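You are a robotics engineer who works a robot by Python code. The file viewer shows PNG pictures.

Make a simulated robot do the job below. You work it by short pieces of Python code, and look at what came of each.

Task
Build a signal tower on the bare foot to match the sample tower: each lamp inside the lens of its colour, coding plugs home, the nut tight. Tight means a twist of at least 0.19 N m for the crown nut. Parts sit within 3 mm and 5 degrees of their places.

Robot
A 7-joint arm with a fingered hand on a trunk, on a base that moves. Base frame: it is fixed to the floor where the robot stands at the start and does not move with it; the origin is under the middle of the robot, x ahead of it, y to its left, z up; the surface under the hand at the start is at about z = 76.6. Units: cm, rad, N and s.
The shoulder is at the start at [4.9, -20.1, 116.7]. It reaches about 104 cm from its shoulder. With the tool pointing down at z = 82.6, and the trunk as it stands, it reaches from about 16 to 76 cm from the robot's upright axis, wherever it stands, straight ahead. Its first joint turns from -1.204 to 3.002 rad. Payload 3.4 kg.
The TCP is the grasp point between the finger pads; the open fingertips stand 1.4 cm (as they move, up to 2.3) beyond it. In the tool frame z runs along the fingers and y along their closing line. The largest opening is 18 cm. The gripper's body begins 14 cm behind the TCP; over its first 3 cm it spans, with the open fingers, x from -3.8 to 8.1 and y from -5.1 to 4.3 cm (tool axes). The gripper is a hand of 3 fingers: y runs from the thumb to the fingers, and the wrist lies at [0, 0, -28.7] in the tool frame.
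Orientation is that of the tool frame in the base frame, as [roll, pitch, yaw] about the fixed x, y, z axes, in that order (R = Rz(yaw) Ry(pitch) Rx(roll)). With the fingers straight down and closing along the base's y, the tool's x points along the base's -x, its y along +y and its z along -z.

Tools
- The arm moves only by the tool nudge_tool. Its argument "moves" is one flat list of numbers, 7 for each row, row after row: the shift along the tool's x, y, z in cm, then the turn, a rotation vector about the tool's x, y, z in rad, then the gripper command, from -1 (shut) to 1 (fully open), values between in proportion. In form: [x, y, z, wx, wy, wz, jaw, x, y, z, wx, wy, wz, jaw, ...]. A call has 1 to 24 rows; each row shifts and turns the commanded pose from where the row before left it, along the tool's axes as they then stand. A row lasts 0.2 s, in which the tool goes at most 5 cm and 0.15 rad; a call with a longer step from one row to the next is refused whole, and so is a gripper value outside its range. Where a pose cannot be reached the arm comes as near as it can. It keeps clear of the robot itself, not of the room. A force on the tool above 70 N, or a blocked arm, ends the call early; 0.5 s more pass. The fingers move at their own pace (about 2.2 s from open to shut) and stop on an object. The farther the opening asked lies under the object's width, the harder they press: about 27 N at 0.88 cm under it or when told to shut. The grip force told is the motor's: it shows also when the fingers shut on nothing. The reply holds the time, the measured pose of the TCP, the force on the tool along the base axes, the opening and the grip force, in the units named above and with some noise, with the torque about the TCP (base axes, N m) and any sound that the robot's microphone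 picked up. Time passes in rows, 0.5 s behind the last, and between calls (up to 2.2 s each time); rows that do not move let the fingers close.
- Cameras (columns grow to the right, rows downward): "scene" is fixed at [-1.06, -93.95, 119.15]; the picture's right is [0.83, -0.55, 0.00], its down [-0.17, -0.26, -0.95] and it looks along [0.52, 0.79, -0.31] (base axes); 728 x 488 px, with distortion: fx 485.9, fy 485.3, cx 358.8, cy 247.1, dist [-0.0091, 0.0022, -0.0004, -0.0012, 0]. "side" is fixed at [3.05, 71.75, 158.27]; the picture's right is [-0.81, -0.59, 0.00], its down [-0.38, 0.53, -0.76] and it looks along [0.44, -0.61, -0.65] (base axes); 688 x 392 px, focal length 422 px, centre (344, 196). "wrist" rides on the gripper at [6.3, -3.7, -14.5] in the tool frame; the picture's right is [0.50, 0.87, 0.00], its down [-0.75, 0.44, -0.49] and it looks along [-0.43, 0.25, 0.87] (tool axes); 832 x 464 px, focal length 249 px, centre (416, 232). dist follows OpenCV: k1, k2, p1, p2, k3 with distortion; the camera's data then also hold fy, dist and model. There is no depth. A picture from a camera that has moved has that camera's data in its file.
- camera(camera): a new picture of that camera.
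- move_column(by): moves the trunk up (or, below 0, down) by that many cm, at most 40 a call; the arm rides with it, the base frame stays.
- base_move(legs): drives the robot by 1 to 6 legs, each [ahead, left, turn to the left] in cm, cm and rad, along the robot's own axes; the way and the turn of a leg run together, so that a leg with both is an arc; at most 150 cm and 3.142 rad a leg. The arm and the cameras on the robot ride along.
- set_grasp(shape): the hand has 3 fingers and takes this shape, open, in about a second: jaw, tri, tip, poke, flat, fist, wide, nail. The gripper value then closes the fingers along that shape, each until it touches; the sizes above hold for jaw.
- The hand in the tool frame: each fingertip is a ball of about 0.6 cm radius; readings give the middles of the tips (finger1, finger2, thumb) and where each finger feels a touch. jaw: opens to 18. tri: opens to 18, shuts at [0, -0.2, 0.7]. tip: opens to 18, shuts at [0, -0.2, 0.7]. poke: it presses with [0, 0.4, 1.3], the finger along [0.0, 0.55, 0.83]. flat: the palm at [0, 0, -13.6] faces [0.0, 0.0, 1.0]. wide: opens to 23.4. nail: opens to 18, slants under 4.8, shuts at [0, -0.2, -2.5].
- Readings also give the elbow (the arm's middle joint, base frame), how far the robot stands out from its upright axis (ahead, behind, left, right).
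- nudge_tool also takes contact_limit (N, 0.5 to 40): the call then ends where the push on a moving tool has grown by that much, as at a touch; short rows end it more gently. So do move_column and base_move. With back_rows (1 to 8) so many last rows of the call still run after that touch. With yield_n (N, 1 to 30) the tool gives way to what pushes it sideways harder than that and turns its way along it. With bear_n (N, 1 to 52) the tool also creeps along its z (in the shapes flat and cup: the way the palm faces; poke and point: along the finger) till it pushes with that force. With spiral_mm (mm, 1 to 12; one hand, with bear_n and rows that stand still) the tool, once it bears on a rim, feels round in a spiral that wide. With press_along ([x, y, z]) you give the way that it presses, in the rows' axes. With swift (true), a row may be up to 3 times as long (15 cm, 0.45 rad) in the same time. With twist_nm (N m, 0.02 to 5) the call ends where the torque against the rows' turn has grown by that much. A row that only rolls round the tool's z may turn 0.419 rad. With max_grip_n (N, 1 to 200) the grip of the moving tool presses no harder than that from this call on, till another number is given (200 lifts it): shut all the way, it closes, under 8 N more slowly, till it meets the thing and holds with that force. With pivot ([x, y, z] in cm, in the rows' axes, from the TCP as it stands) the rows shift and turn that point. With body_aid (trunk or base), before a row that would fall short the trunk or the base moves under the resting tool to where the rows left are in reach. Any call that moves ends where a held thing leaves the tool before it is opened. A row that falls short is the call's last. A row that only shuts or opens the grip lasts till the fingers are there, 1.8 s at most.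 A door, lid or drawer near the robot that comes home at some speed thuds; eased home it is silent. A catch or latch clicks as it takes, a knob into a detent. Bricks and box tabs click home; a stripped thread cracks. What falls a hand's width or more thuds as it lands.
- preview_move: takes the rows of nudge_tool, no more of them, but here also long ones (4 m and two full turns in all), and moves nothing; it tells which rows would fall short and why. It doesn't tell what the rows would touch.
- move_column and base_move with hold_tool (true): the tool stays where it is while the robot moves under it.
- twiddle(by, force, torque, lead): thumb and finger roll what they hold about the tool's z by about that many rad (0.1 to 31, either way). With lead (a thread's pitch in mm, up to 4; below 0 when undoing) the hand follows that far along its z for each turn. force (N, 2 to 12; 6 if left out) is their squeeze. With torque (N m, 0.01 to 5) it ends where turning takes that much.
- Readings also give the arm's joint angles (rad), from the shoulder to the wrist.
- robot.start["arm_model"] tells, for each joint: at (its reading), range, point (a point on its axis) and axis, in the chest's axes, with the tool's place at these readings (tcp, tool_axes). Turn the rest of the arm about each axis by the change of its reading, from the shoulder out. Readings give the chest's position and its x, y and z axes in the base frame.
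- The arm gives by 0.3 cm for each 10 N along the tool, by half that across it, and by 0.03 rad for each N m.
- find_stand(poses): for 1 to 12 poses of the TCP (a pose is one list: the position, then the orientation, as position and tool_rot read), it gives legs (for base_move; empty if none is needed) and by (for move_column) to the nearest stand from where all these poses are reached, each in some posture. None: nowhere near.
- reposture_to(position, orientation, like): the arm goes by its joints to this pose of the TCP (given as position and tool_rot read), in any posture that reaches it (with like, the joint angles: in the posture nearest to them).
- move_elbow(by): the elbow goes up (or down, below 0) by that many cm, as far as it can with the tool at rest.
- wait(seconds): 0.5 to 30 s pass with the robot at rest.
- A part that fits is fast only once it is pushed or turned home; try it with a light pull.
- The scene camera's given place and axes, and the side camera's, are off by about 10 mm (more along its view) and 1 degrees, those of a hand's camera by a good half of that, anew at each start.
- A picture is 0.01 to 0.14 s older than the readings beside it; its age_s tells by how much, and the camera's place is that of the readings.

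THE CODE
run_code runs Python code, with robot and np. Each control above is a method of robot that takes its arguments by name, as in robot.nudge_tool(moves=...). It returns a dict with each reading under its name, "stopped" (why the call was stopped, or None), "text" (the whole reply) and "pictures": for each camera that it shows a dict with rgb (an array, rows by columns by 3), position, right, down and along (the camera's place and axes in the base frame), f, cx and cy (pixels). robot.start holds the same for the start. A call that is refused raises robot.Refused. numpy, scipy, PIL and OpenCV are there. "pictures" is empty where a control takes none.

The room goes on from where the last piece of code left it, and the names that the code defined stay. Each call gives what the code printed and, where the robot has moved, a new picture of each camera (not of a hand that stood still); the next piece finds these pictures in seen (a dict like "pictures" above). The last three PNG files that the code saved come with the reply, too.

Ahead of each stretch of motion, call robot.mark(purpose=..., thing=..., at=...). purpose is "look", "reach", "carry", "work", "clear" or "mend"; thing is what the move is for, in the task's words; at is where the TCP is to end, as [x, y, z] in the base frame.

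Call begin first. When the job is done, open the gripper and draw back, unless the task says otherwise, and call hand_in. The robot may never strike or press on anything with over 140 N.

Request:
begin()

```text
The code runs in /workdir/runs/start0.
clock: 0.0
position: [49.83, -16.16, 119.67]
tool_rot: [3.14, -0.002, -3.141]
contact_force: [0.2, -0.4, 0.7]
torque: [0.02, 0.01, -0.03]
grip_width: 17.97
grip_force: 0.0
shape: jaw
fingertips: [[8.21, 4.82, 0.7], [-8.31, 4.73, 0.67], [-0.01, -9.58, 0.72]]
joint angles: [2.183, 0.7, -1.485, 1.477, -1.19, 2.011, 2.45]
elbow: [32.15, -42.33, 132.32]
trunk travel left (down, up): [-27.5, 26.7]
robot x, y, heading: [-0.12, 0.26, 0.002]
stands out: [60.7, 25.5, 23.8, 50.6]
chest position: [3.27, -0.49, 116.82]
chest axes: [[0.9951, 0.0004, -0.0992], [0.0, 1.0, 0.0041], [0.0992, -0.0041, 0.9951]]
at 0 s; pictures: scene, wrist, side
```

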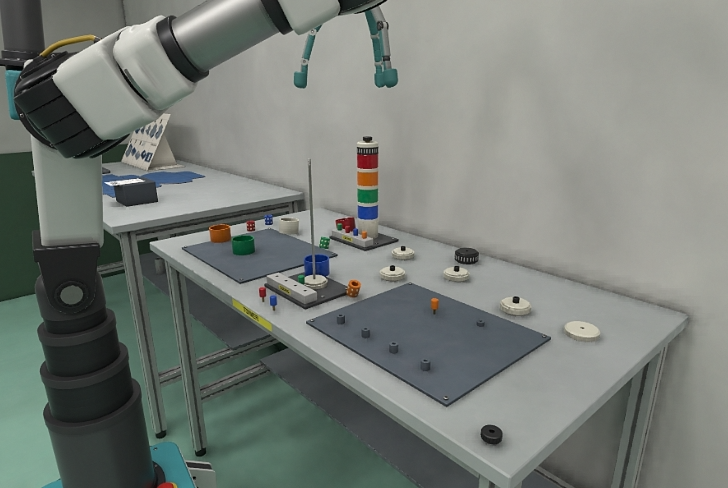

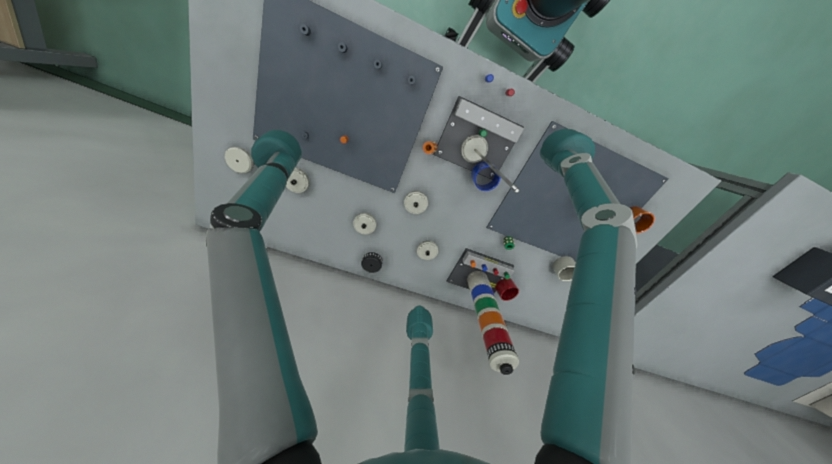

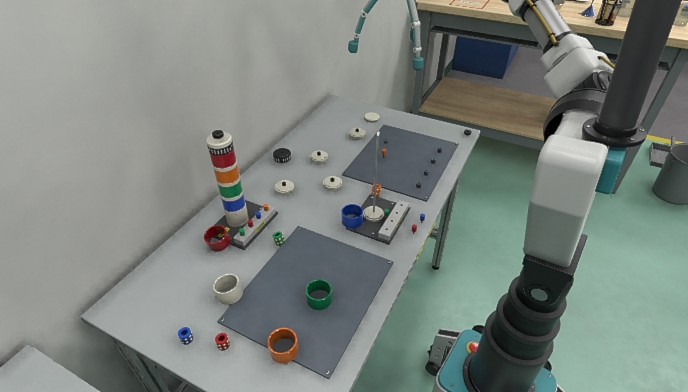

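```python
from PIL import Image
import cv2, json
print(robot.start.keys())
for k,v in robot.start.items():
    if k not in('pictures',): print(k, v)
P=robot.start['pictures']
for n,p in P.items():
    print(n,{k:(v if k!='rgb' else v.shape) for k,v in p.items()})
def crop(p,x0,y0,x1,y1,s,name):
    im=Image.fromarray(p['rgb']).crop((x0,y0,x1,y1)).resize((int((x1-x0)*s),int((y1-y0)*s)),Image.BICUBIC)
    im.save(name)
crop(P['scene'],190,120,450,330,5,'a.png')
crop(P['side'],170,110,450,380,4,'b.png')
crop(P['wrist'],330,60,670,390,4,'c.png')
```

```text
dict_keys(['stopped', 'text', 'clock', 'position', 'tool_rot', 'contact_force', 'torque', 'grip_width', 'grip_force', 'shape', 'fingertips', 'joint angles', 'elbow', 'trunk travel left (down, up)', 'robot x, y, heading', 'stands out', 'chest position', 'chest axes', 'pictures', 'arm_model'])
stopped None
text clock: 0.0
position: [49.83, -16.16, 119.67]
tool_rot: [3.14, -0.002, -3.141]
contact_force: [0.2, -0.4, 0.7]
torque: [0.02, 0.01, -0.03]
grip_width: 17.97
grip_force: 0.0
shape: jaw
fingertips: [[8.21, 4.82, 0.7], [-8.31, 4.73, 0.67], [-0.01, -9.58, 0.72]]
joint angles: [2.183, 0.7, -1.485, 1.477, -1.19, 2.011, 2.45]
elbow: [32.15, -42.33, 132.32]
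trunk travel left (down, up): [-27.5, 26.7]
robot x, y, heading: [-0.12, 0.26, 0.002]
stands out: [60.7, 25.5, 23.8, 50.6]
chest position: [3.27, -0.49, 116.82]
chest axes: [[0.9951, 0.0004, -0.0992], [0.0, 1.0, 0.0041], [0.0992, -0.0041, 0.9951]]
clock 0.0
position [49.83, -16.16, 119.67]
tool_rot [3.14, -0.002, -3.141]
contact_force [0.2, -0.4, 0.7]
torque [0.02, 0.01, -0.03]
grip_width 17.97
grip_force 0.0
shape jaw
fingertips [[8.21, 4.82, 0.7], [-8.31, 4.73, 0.67], [-0.01, -9.58, 0.72]]
joint angles [2.183, 0.7, -1.485, 1.477, -1.19, 2.011, 2.45]
elbow [32.15, -42.33, 132.32]
trunk travel left (down, up) [-27.5, 26.7]
robot x, y, heading [-0.12, 0.26, 0.002]
stands out [60.7, 25.5, 23.8, 50.6]
chest position [3.27, -0.49, 116.82]
chest axes [[0.9951, 0.0004, -0.0992], [0.0, 1.0, 0.0041], [0.0992, -0.0041, 0.9951]]
arm_model {'at': [2.18358, 0.69988, -1.48528, 1.47707, -1.18997, 2.01044, 2.45114], 'range': [[-1.15192, 2.96706], [-0.40143, 2.56563], [-2.56563, 2.56563], [0.03491, 2.51327], [-2.86234, 2.86234], [-2.00713, 2.00713], [-3.00197, 3.00197]], 'point': [[1.59, -12.13, 0.08], [1.58, -19.62, 0.11], [8.79, -27.04, 5.24], [27.12, -41.89, 18.63], [35.01, -36.22, 25.34], [42.75, -15.07, 36.32], [43.31, -15.11, 30.85]], 'axis': [[-0.0004, -1.0, 0.0041], [0.5779, -0.0036, -0.8161], [0.624, -0.6426, 0.4447], [-0.6207, -0.0618, 0.7816], [0.531, 0.7003, 0.4771], [-0.7663, 0.6372, -0.0824], [0.1013, -0.0069, -0.9948]], 'slides': [False, False, False, False, False, False, False], 'tcp': [45.66, -15.27, 7.74], 'tool_axes': [[-0.9949, 0.0005, -0.1013], [0.0012, 1.0, -0.0068], [0.1013, -0.0069, -0.9948]]}
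scene {'position': array([ -1.06, -93.95, 119.15]), 'right': array([ 0.8336, -0.5524,  0.    ]), 'down': array([-0.1728, -0.2608, -0.9498]), 'along': array([ 0.5246,  0.7917, -0.3129]), 'f': 485.9, 'cx': 358.8, 'cy': 247.1, 'fy': 485.3, 'dist': array([-0.0091,  0.0022, -0.0004, -0.0012,  0.    ]), 'model': 'radial', 'age_s': 0.112, 'rgb': (488, 728, 3)}
wrist {'position': array([ 43.56, -19.96, 134.2 ]), 'right': array([-0.4998,  0.8662,  0.0021]), 'down': array([0.7553, 0.4346, 0.4905]), 'along': array([ 0.424 ,  0.2467, -0.8714]), 'f': 249.0, 'cx': 416.0, 'cy': 232.0, 'age_s': 0.023, 'rgb': (464, 832, 3)}
side {'position': array([  3.05,  71.75, 158.27]), 'right': array([-0.8102, -0.5862,  0.    ]), 'down': array([-0.3826,  0.5288, -0.7576]), 'along': array([ 0.4441, -0.6138, -0.6527]), 'f': 421.6, 'cx': 344.0, 'cy': 196.0, 'age_s': 0.121, 'rgb': (392, 688, 3)}
at 0 s; pictures: a.png, b.png, c.png
```

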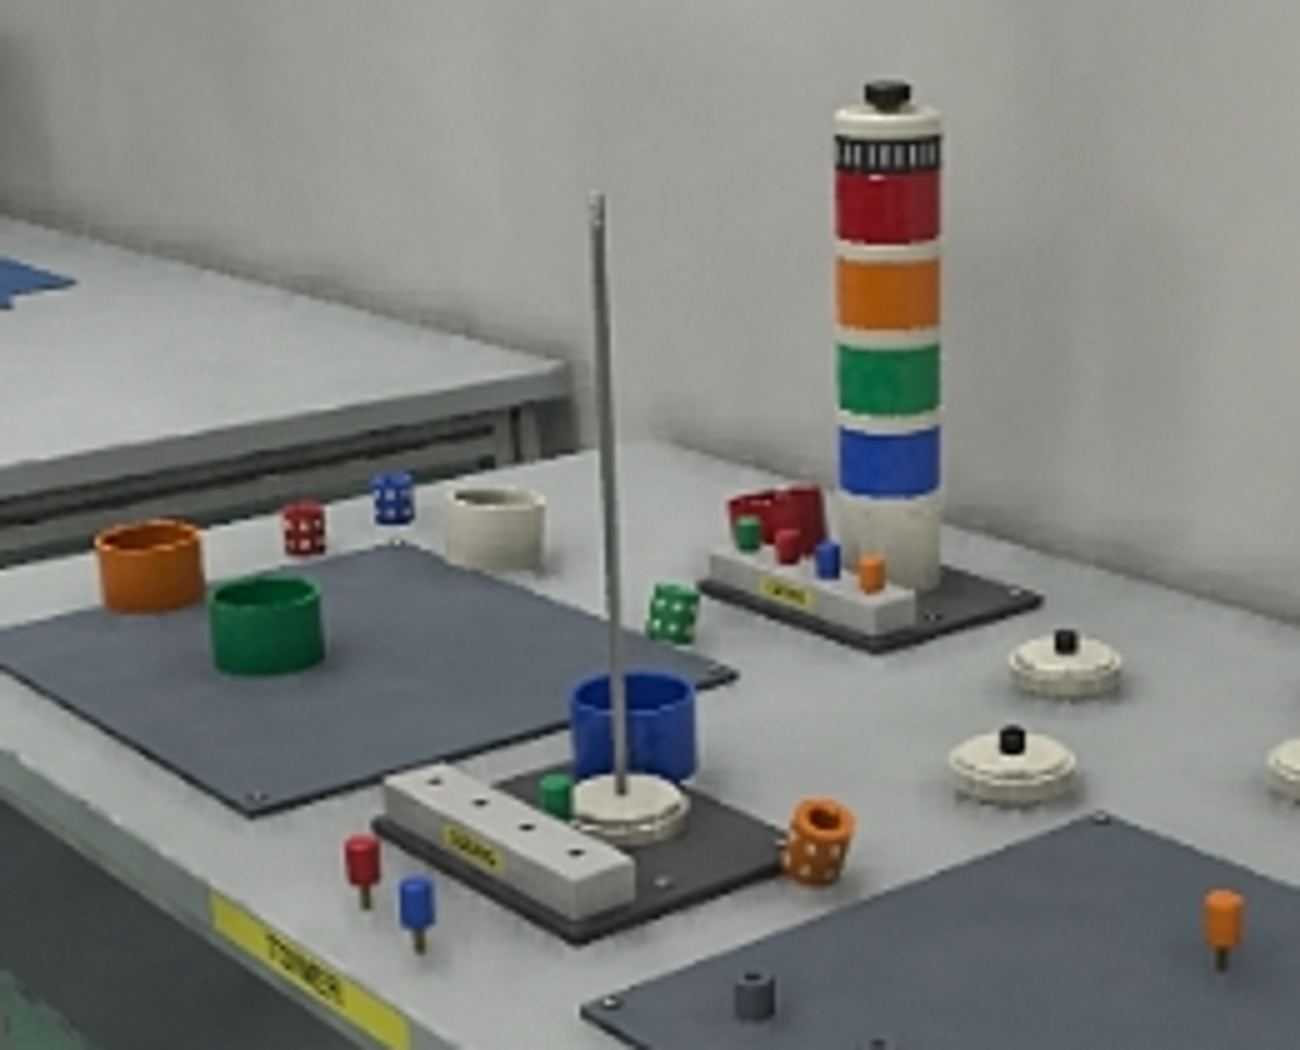

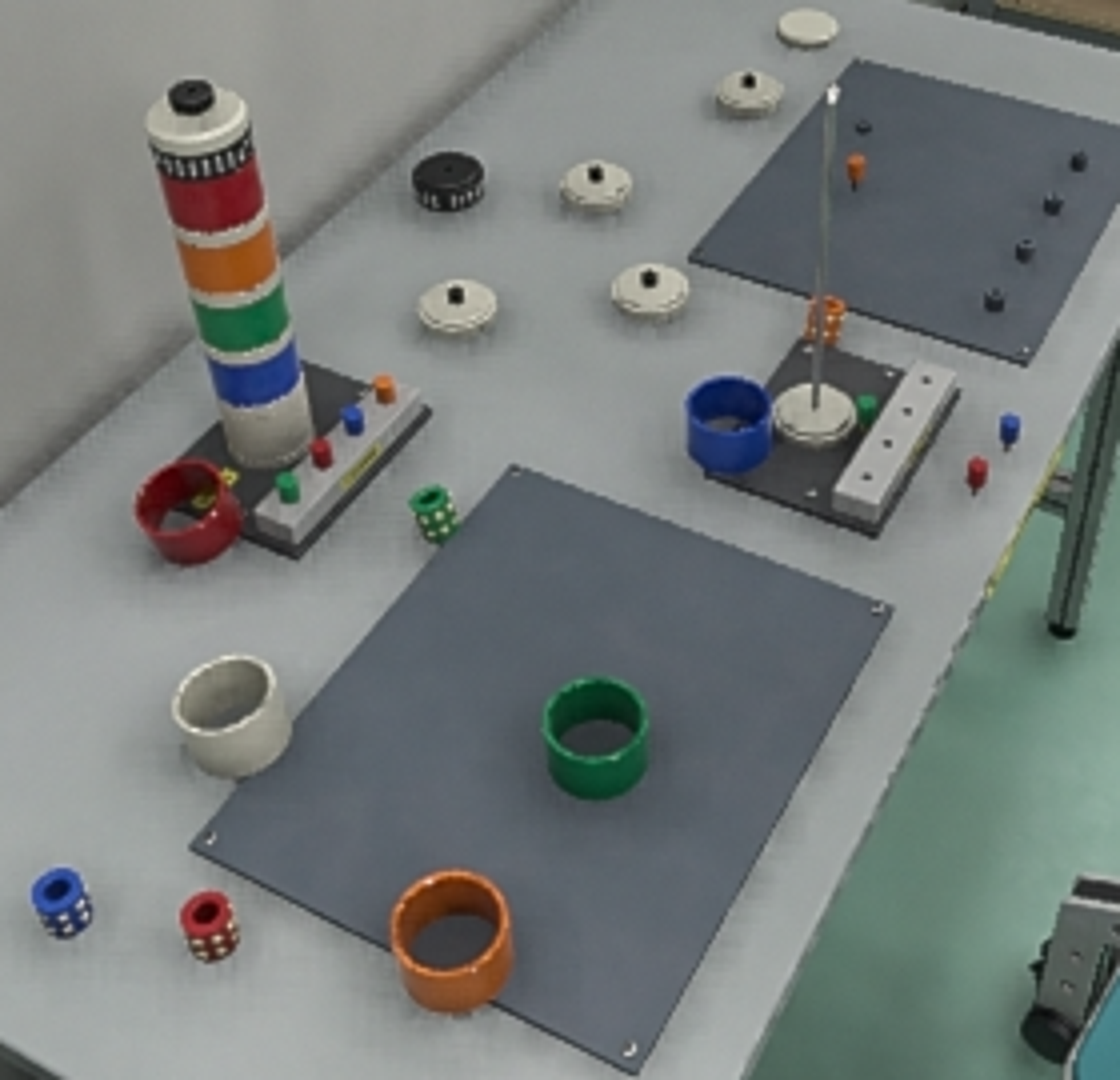

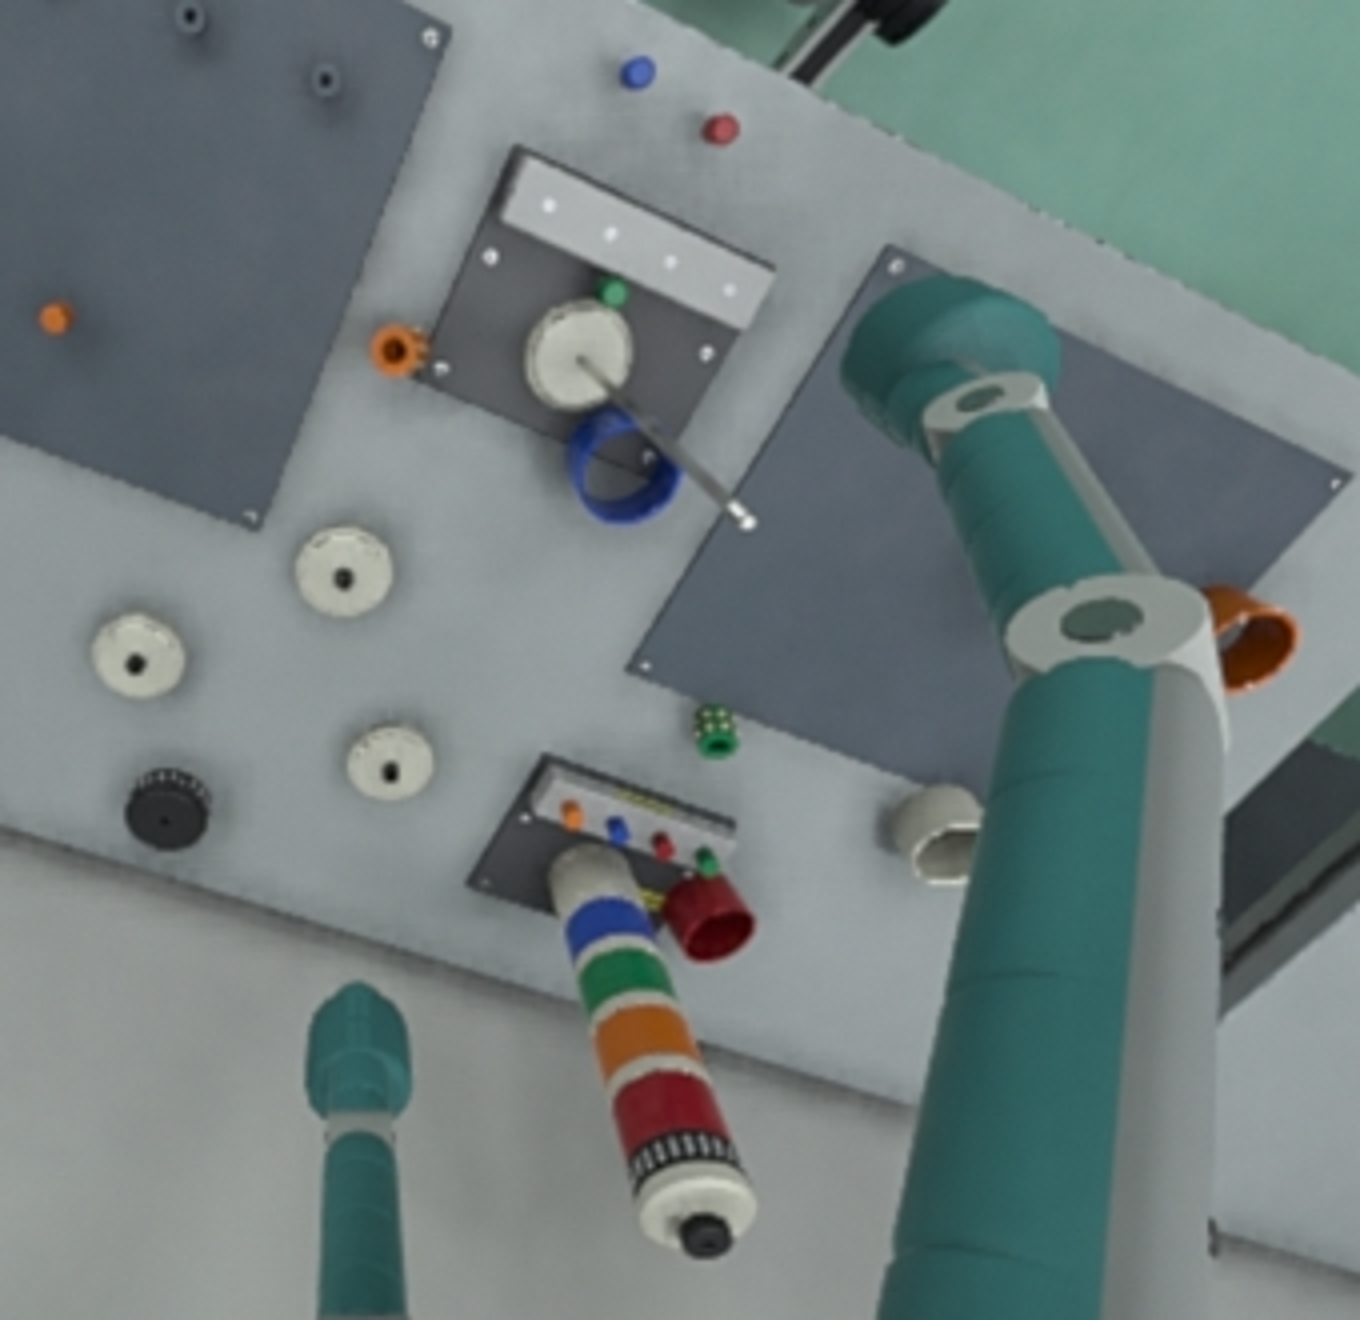

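```python
def avgcam(name,n=6):
    ims=[];p=None
    for i in range(n):
        r=robot.camera(camera=name)
        p=r['pictures'][name]
        ims.append(p['rgb'].astype(np.float32))
    q=dict(p); q['rgb']=np.clip(np.mean(ims,0)+0.5,0,255).astype(np.uint8); q['f32']=np.mean(ims,0)
    return q,r
S0,r=avgcam('scene',8); print(r['text'])
D0,r=avgcam('side',8)
W0,r=avgcam('wrist',8); print(r['clock'])
crop(S0,370,230,620,460,5,'a.png')
crop(S0,320,125,410,260,9,'b.png')
crop(S0,245,225,375,320,10,'c.png')
```

```text
taken
Traceback (most recent call last):
  File "code2", line 12, in <module>
    W0,r=avgcam('wrist',8); print(r['clock'])
                                  ~^^^^^^^^^
KeyError: 'clock'
at 0 s; pictures: none, as the robot has not moved
```

```python
print(r.keys())
crop(S0,370,230,620,460,5,'a.png')
crop(S0,320,125,410,260,9,'b.png')
crop(S0,245,225,375,320,10,'c.png')
```

```text
dict_keys(['stopped', 'text', 'taken', 'pictures'])
at 0 s; pictures: a.png, b.png, c.png
```

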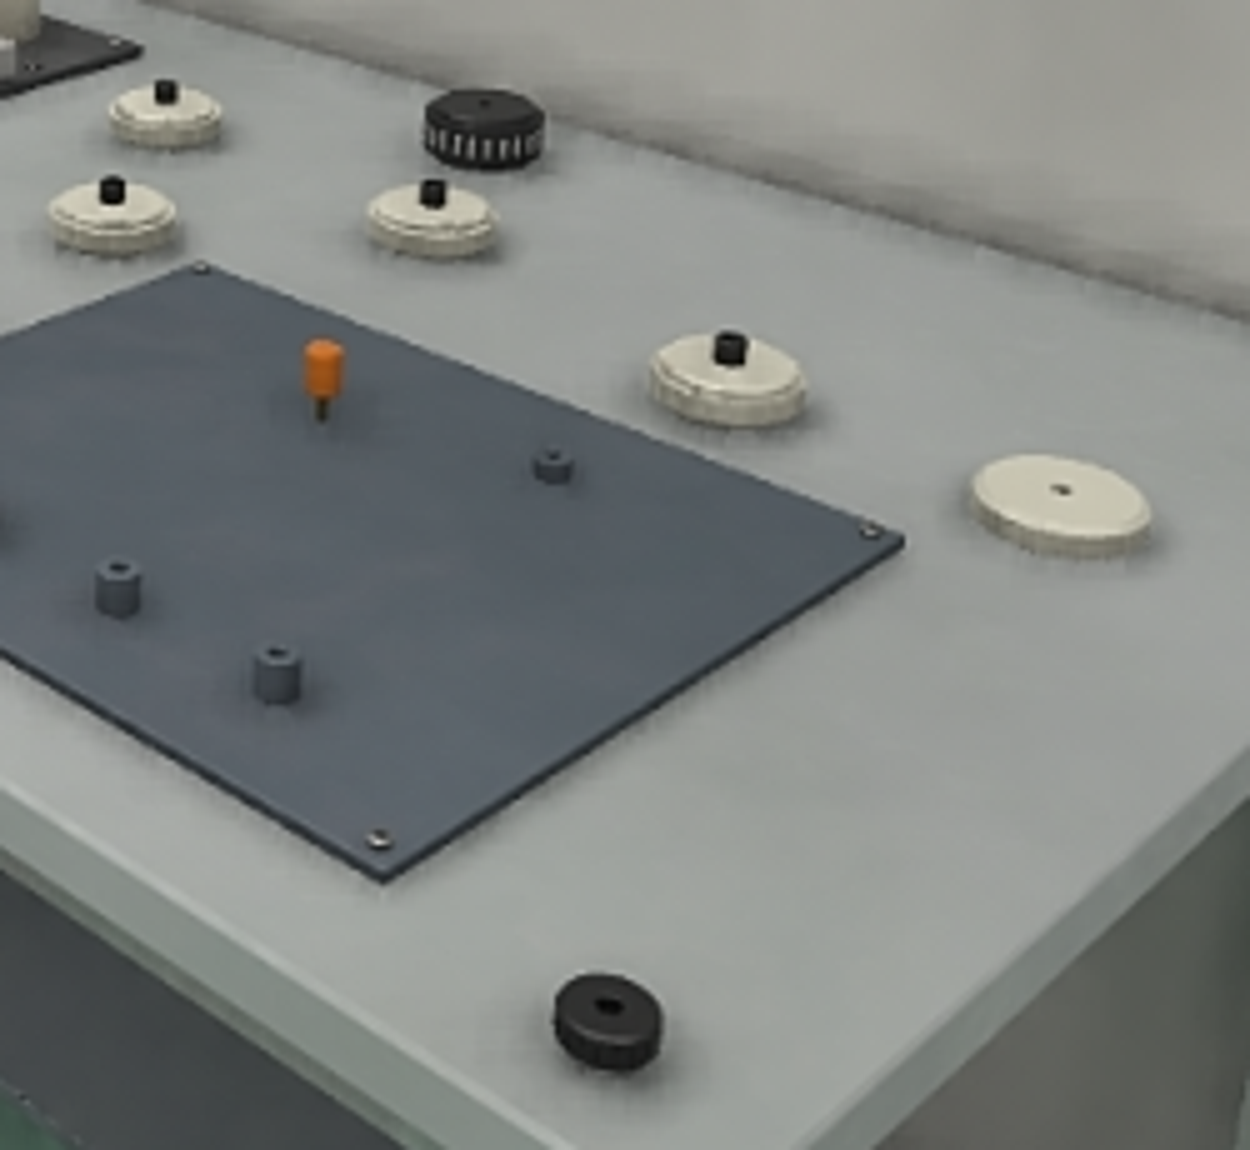

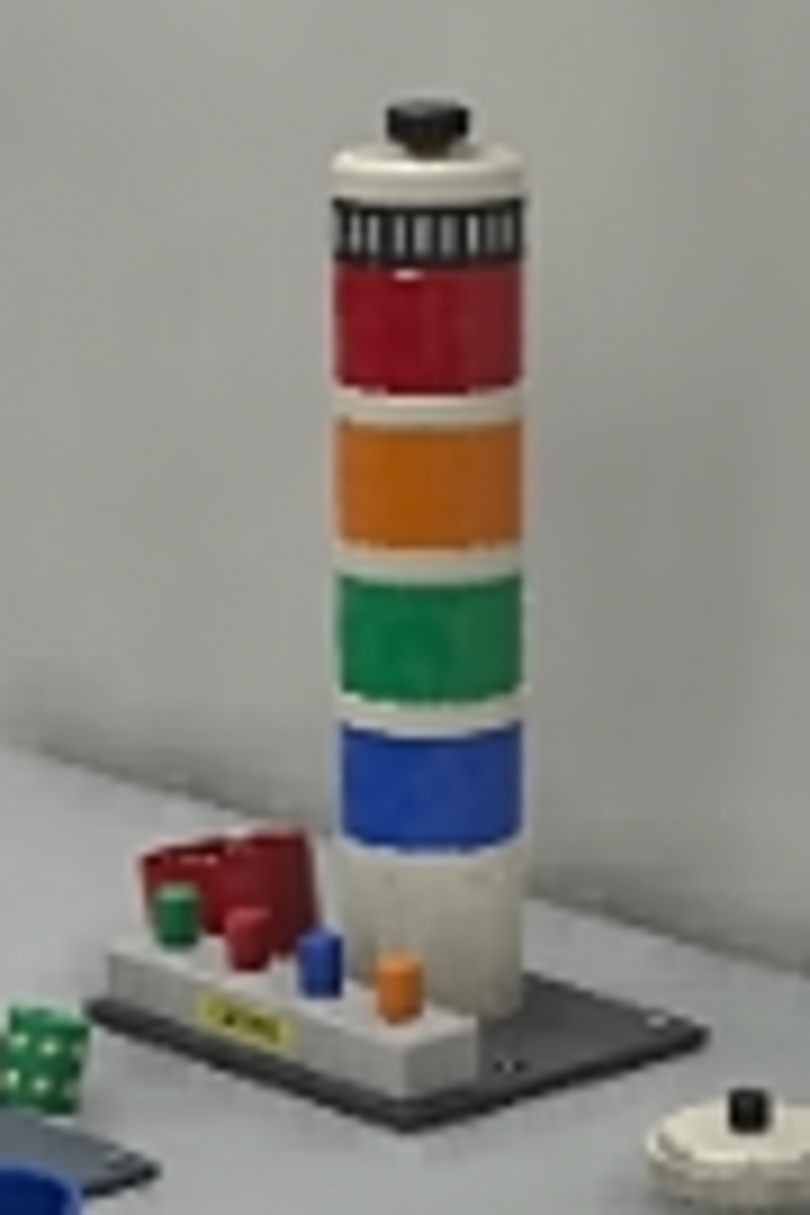

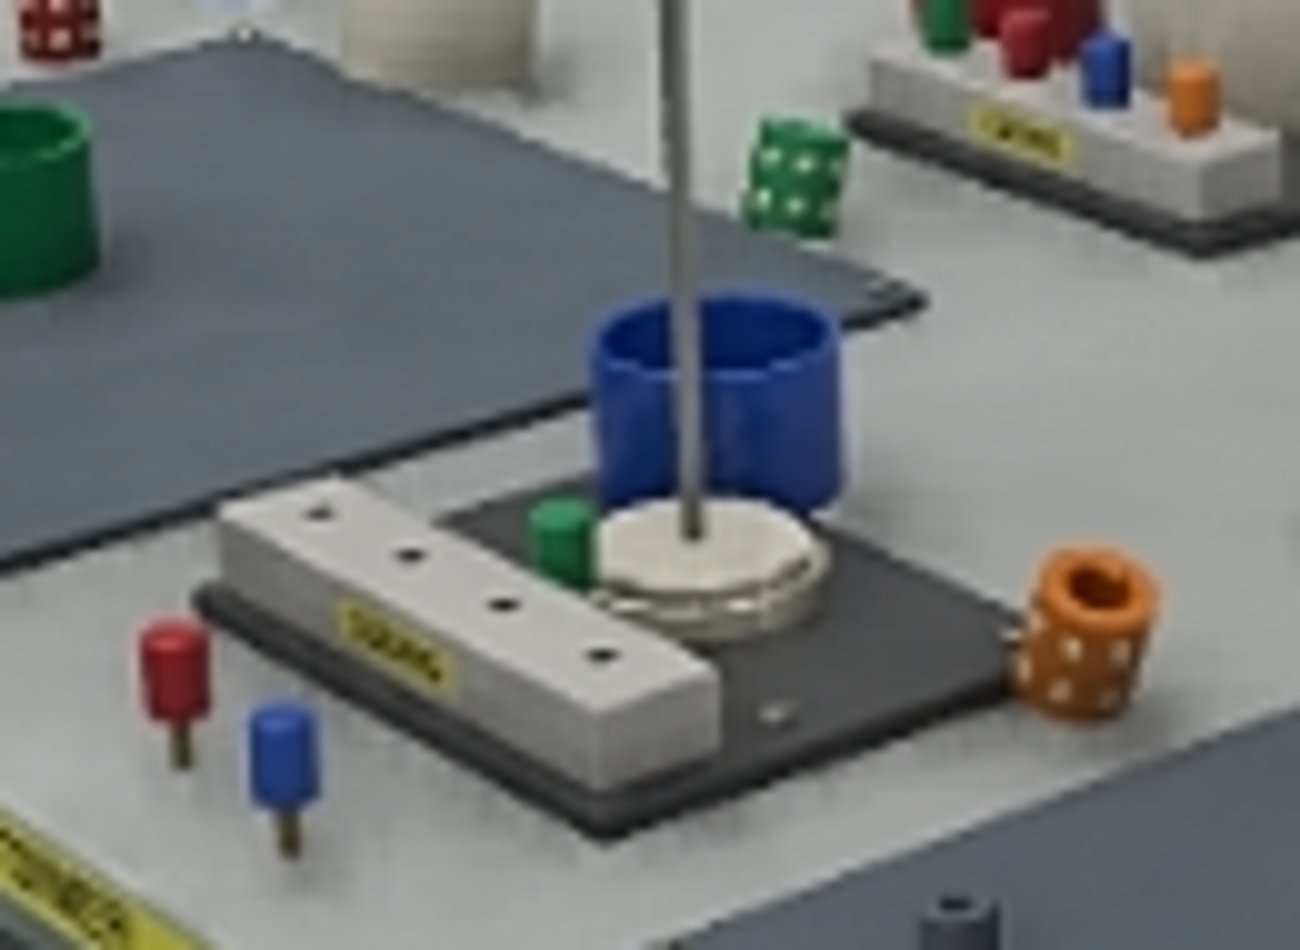

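```python
from PIL import ImageDraw
def cropg(p,x0,y0,x1,y1,s,name,step=10,pts=None,gain=1.0,polys=None):
    a=p['rgb'] if gain==1 else np.clip(255*(p['rgb']/255.)**(1/gain),0,255).astype(np.uint8)
    im=Image.fromarray(a).crop((x0,y0,x1,y1)).resize((int((x1-x0)*s),int((y1-y0)*s)),Image.BICUBIC)
    d=ImageDraw.Draw(im)
    if step:
        for x in range((x0//step+1)*step,x1,step):
            X=(x-x0+0.5)*s; d.line([(X,0),(X,8)],fill=(255,255,0)); d.text((X+2,8),str(x),fill=(255,255,0))
        for y in range((y0//step+1)*step,y1,step):
            Y=(y-y0+0.5)*s; d.line([(0,Y),(8,Y)],fill=(255,255,0)); d.text((10,Y-5),str(y),fill=(255,255,0))
    if pts is not None:
        for u,v in pts:
            X=(u-x0+0.5)*s;Y=(v-y0+0.5)*s
            d.line([(X-4,Y),(X+4,Y)],fill=(255,0,255));d.line([(X,Y-4),(X,Y+4)],fill=(255,0,255))
    if polys is not None:
        for pl in polys:
            for u,v in pl:
                X=(u-x0+0.5)*s;Y=(v-y0+0.5)*s
                d.ellipse([X-0.8,Y-0.8,X+0.8,Y+0.8],fill=(255,0,255))
    if name: im.save(name)
    return im
cropg(D0,330,115,440,255,8,'a.png')
cropg(D0,195,120,305,260,8,'b.png')
cropg(W0,410,60,540,200,8,'c.png')
```

```text
at 0 s; pictures: a.png, b.png, c.png
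```

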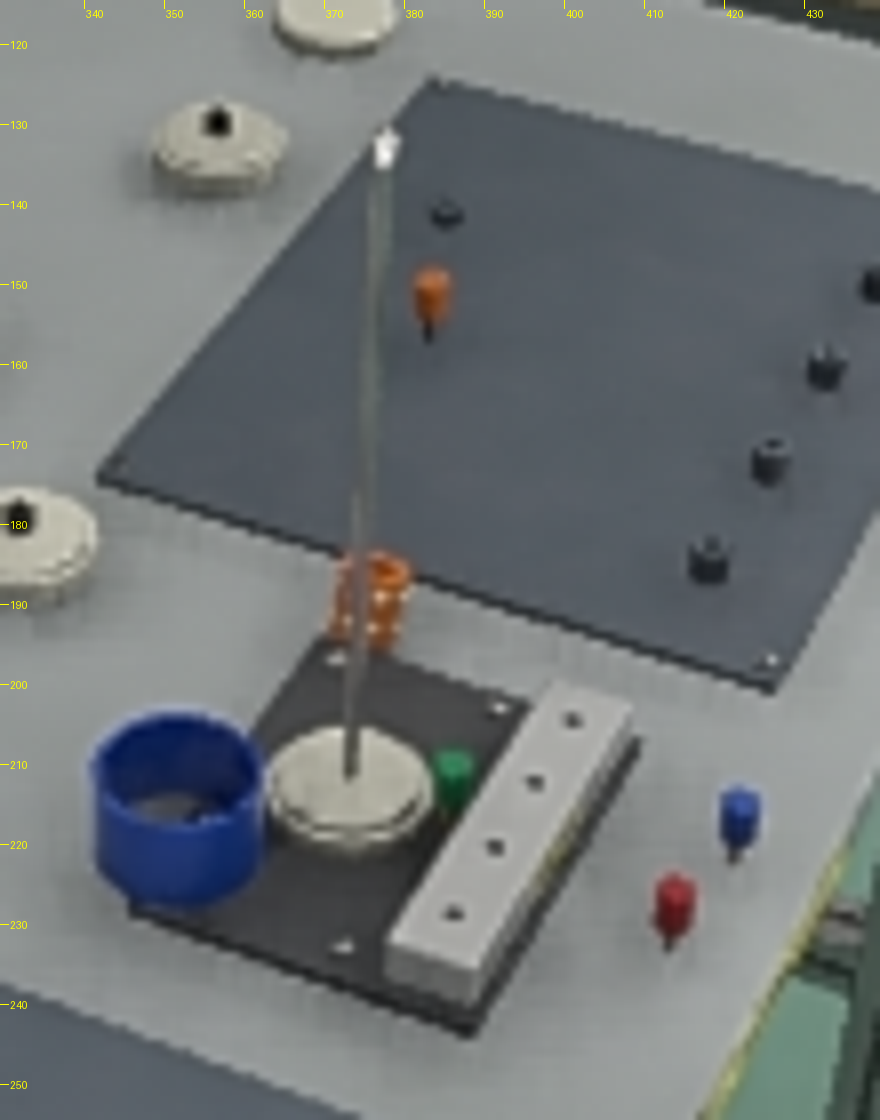

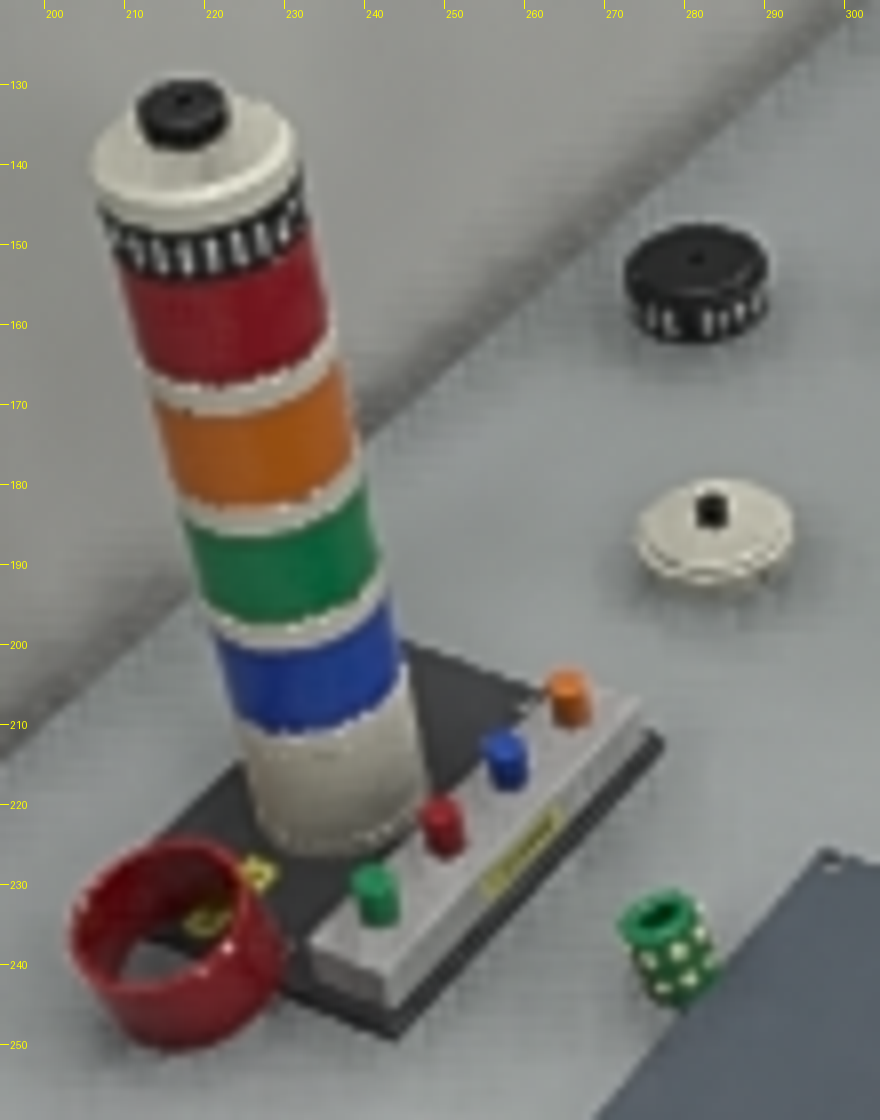

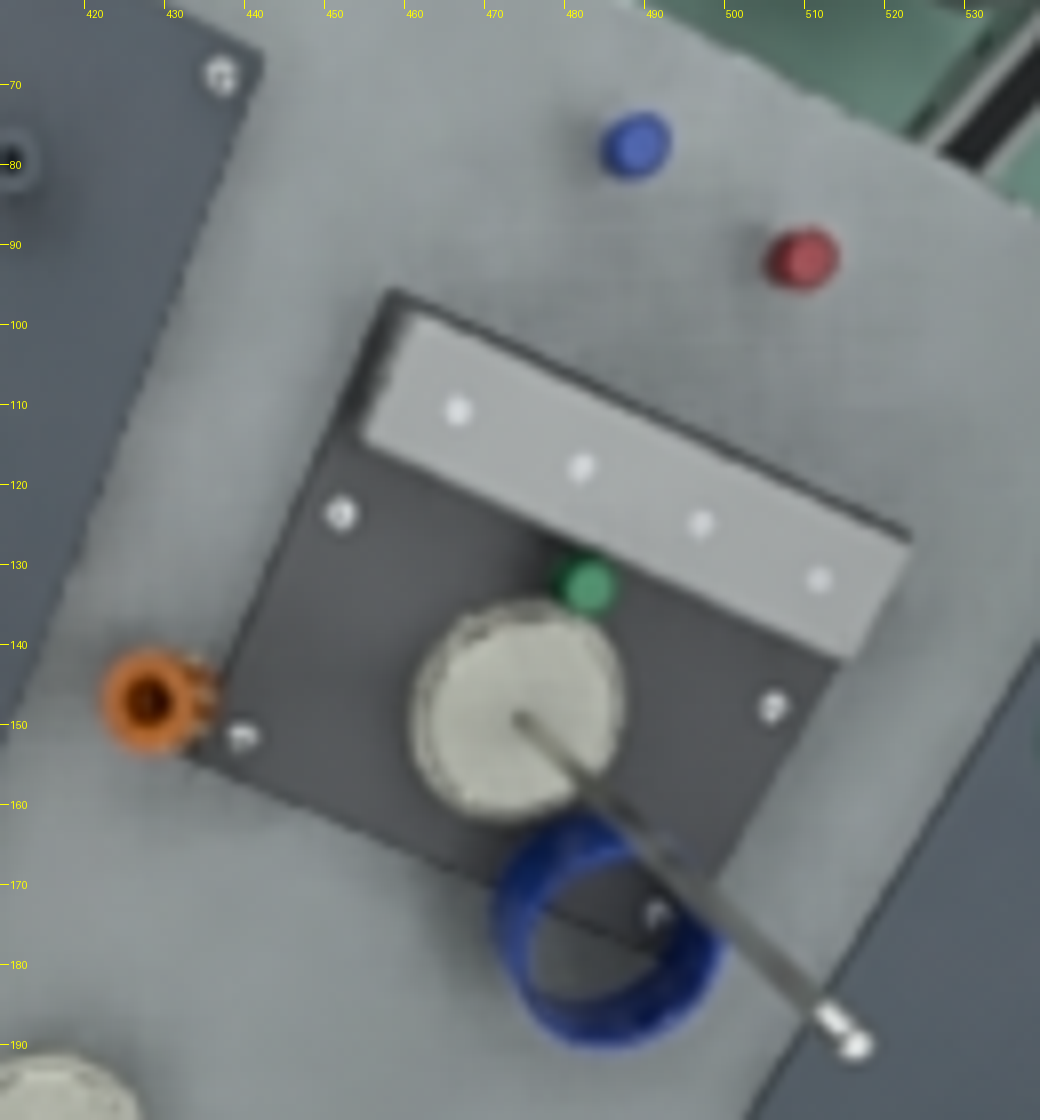

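```python
cropg(W0,215,0,445,280,4.5,'a.png',step=20)
cropg(W0,440,110,690,385,4.5,'b.png',step=20)
cropg(S0,175,150,345,335,7,'c.png')
```

```text
at 0 s; pictures: a.png, b.png, c.png
```

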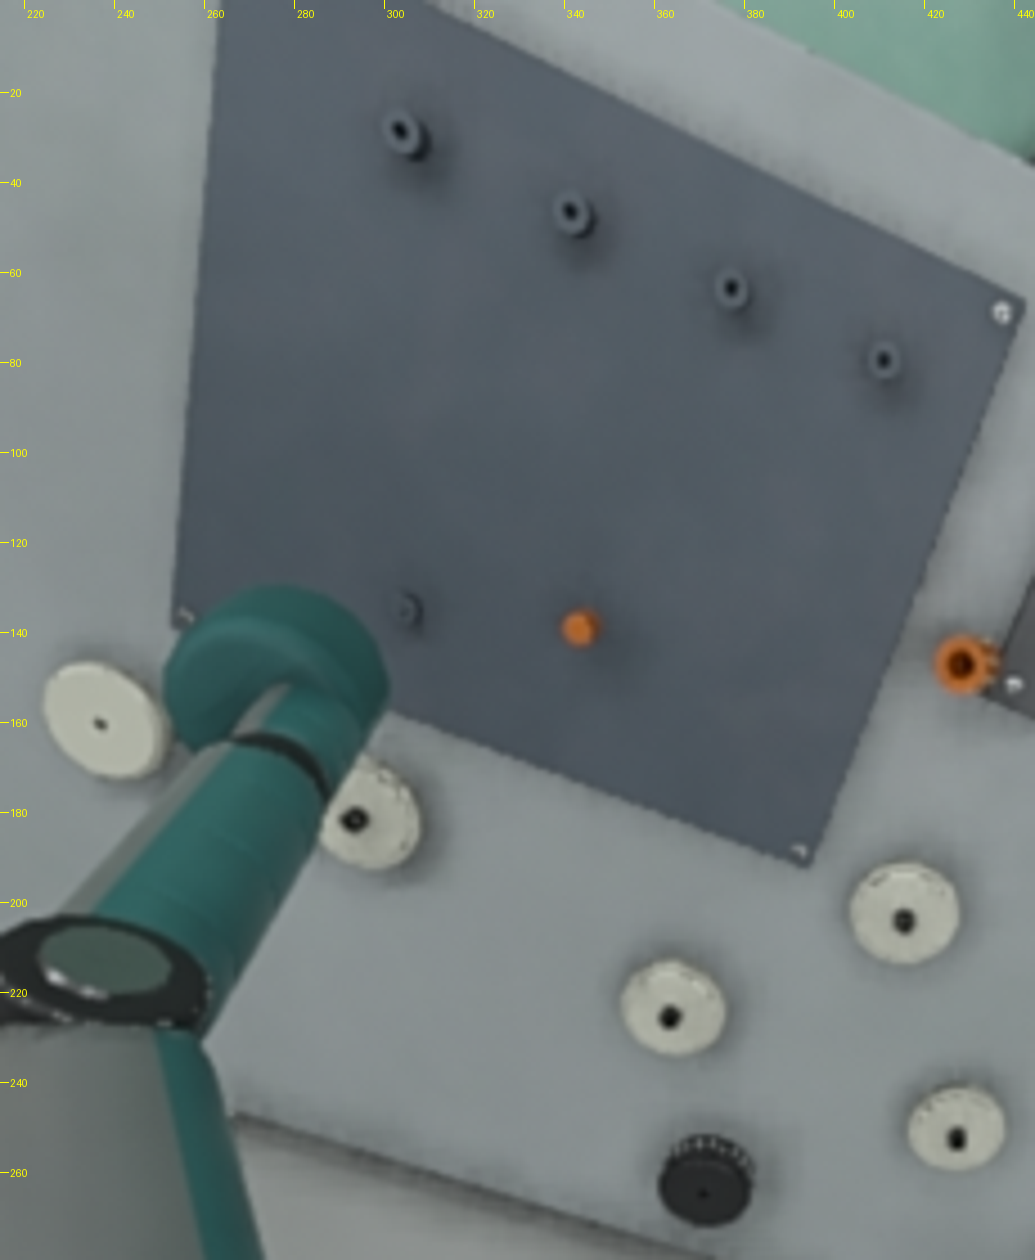

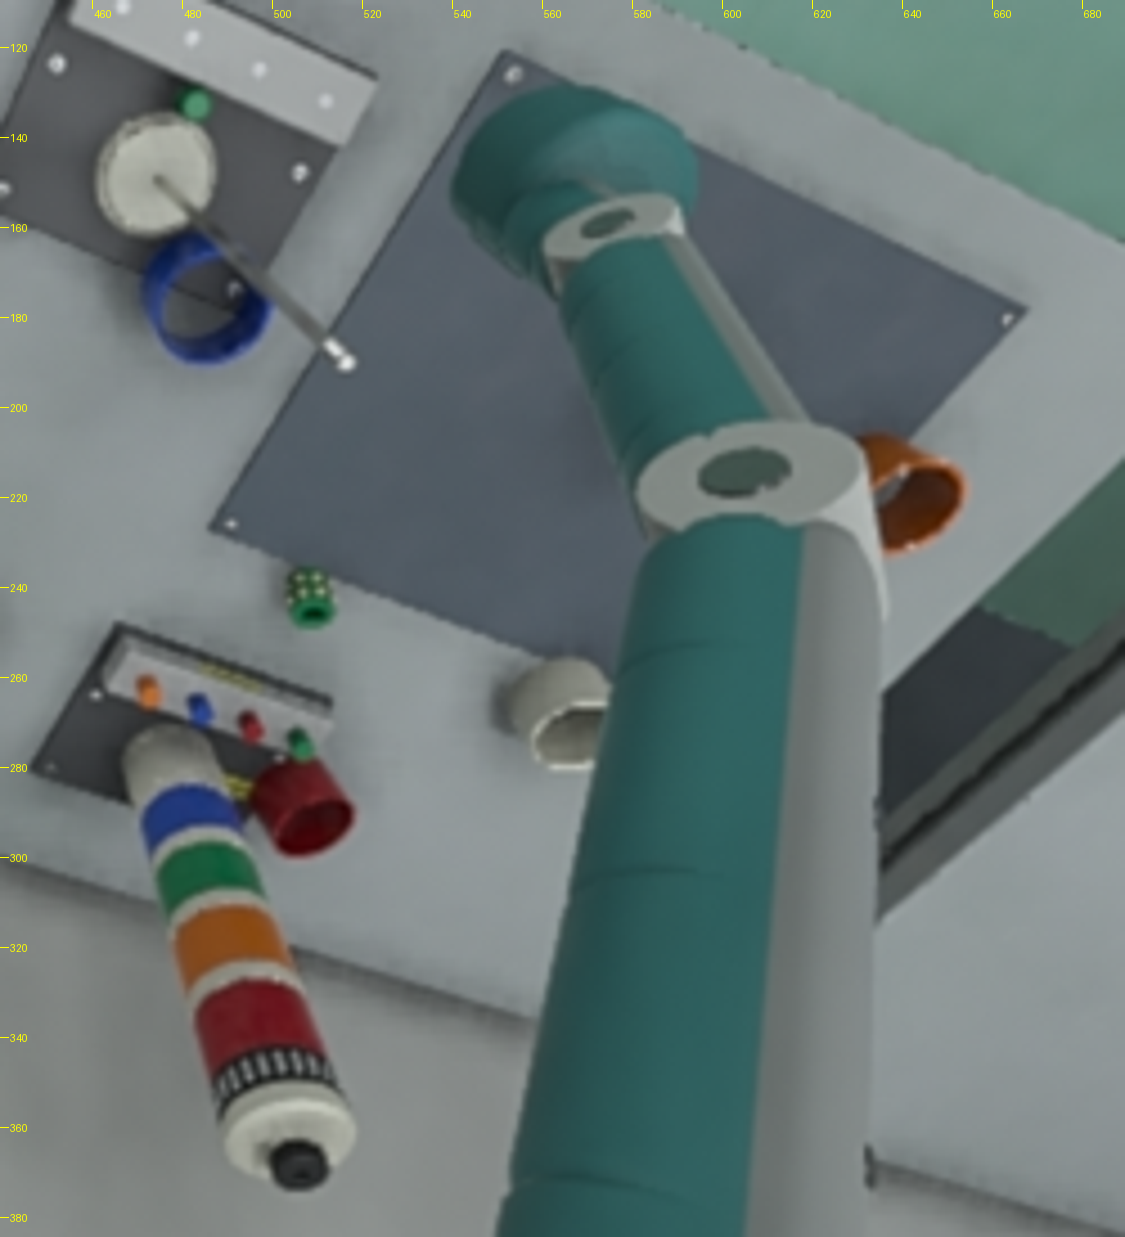

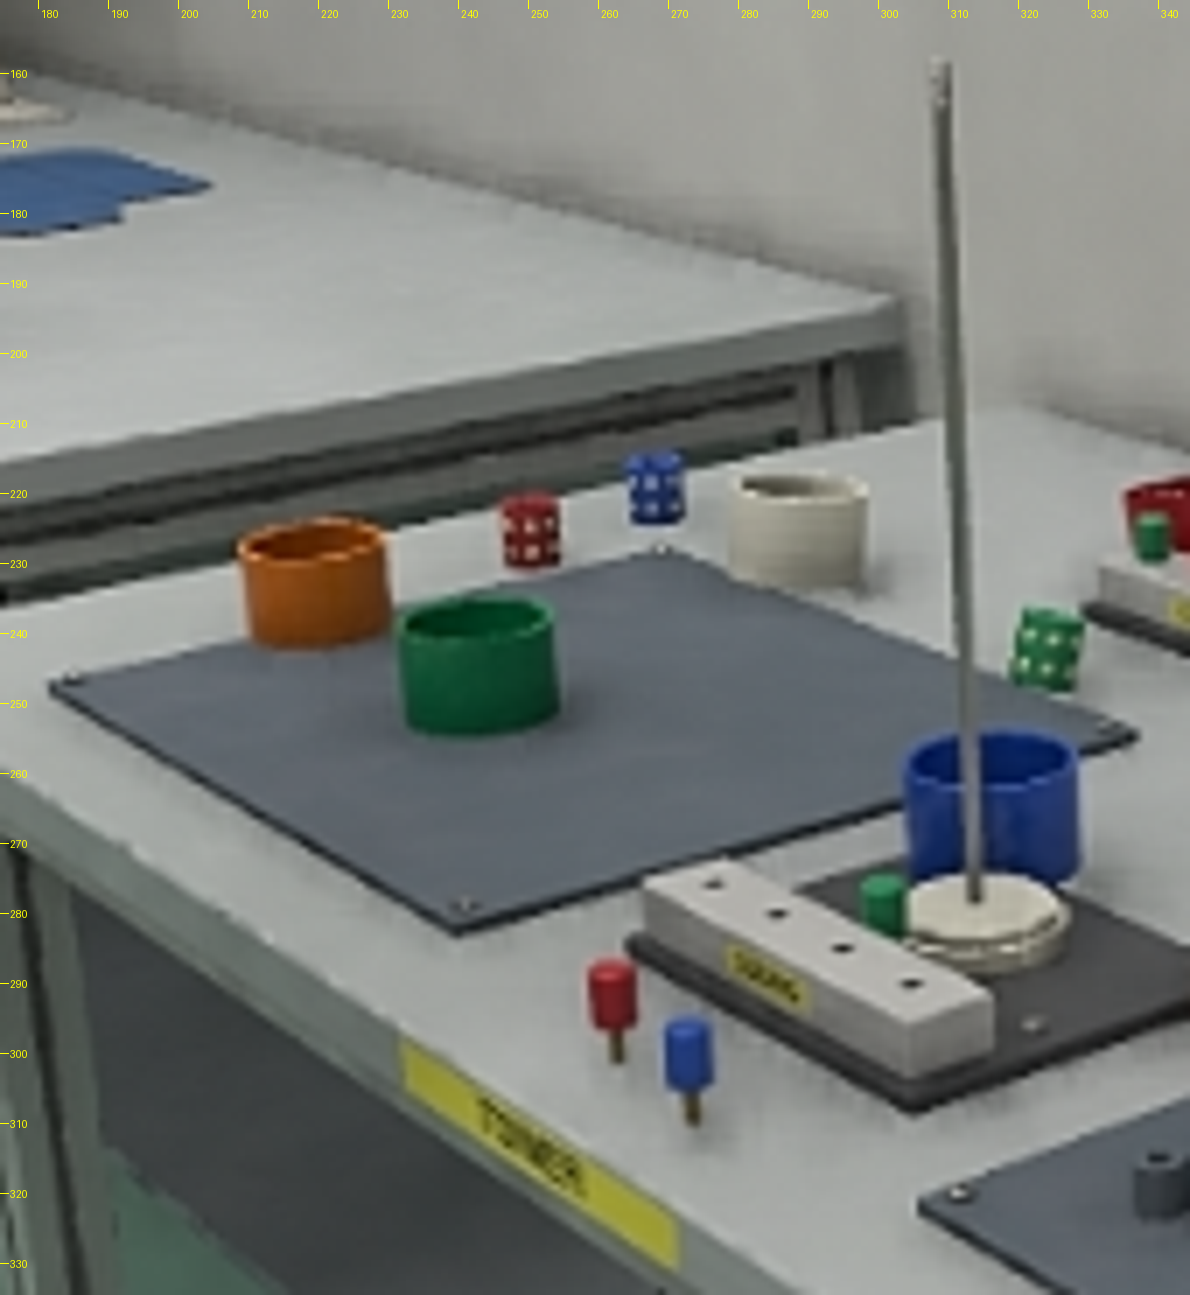

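```python
cropg(D0,170,215,400,385,6,'a.png')
cropg(D0,265,105,485,210,6,'b.png')
cropg(S0,295,270,465,415,7,'c.png')
```

```text
at 0 s; pictures: a.png, b.png, c.png
```

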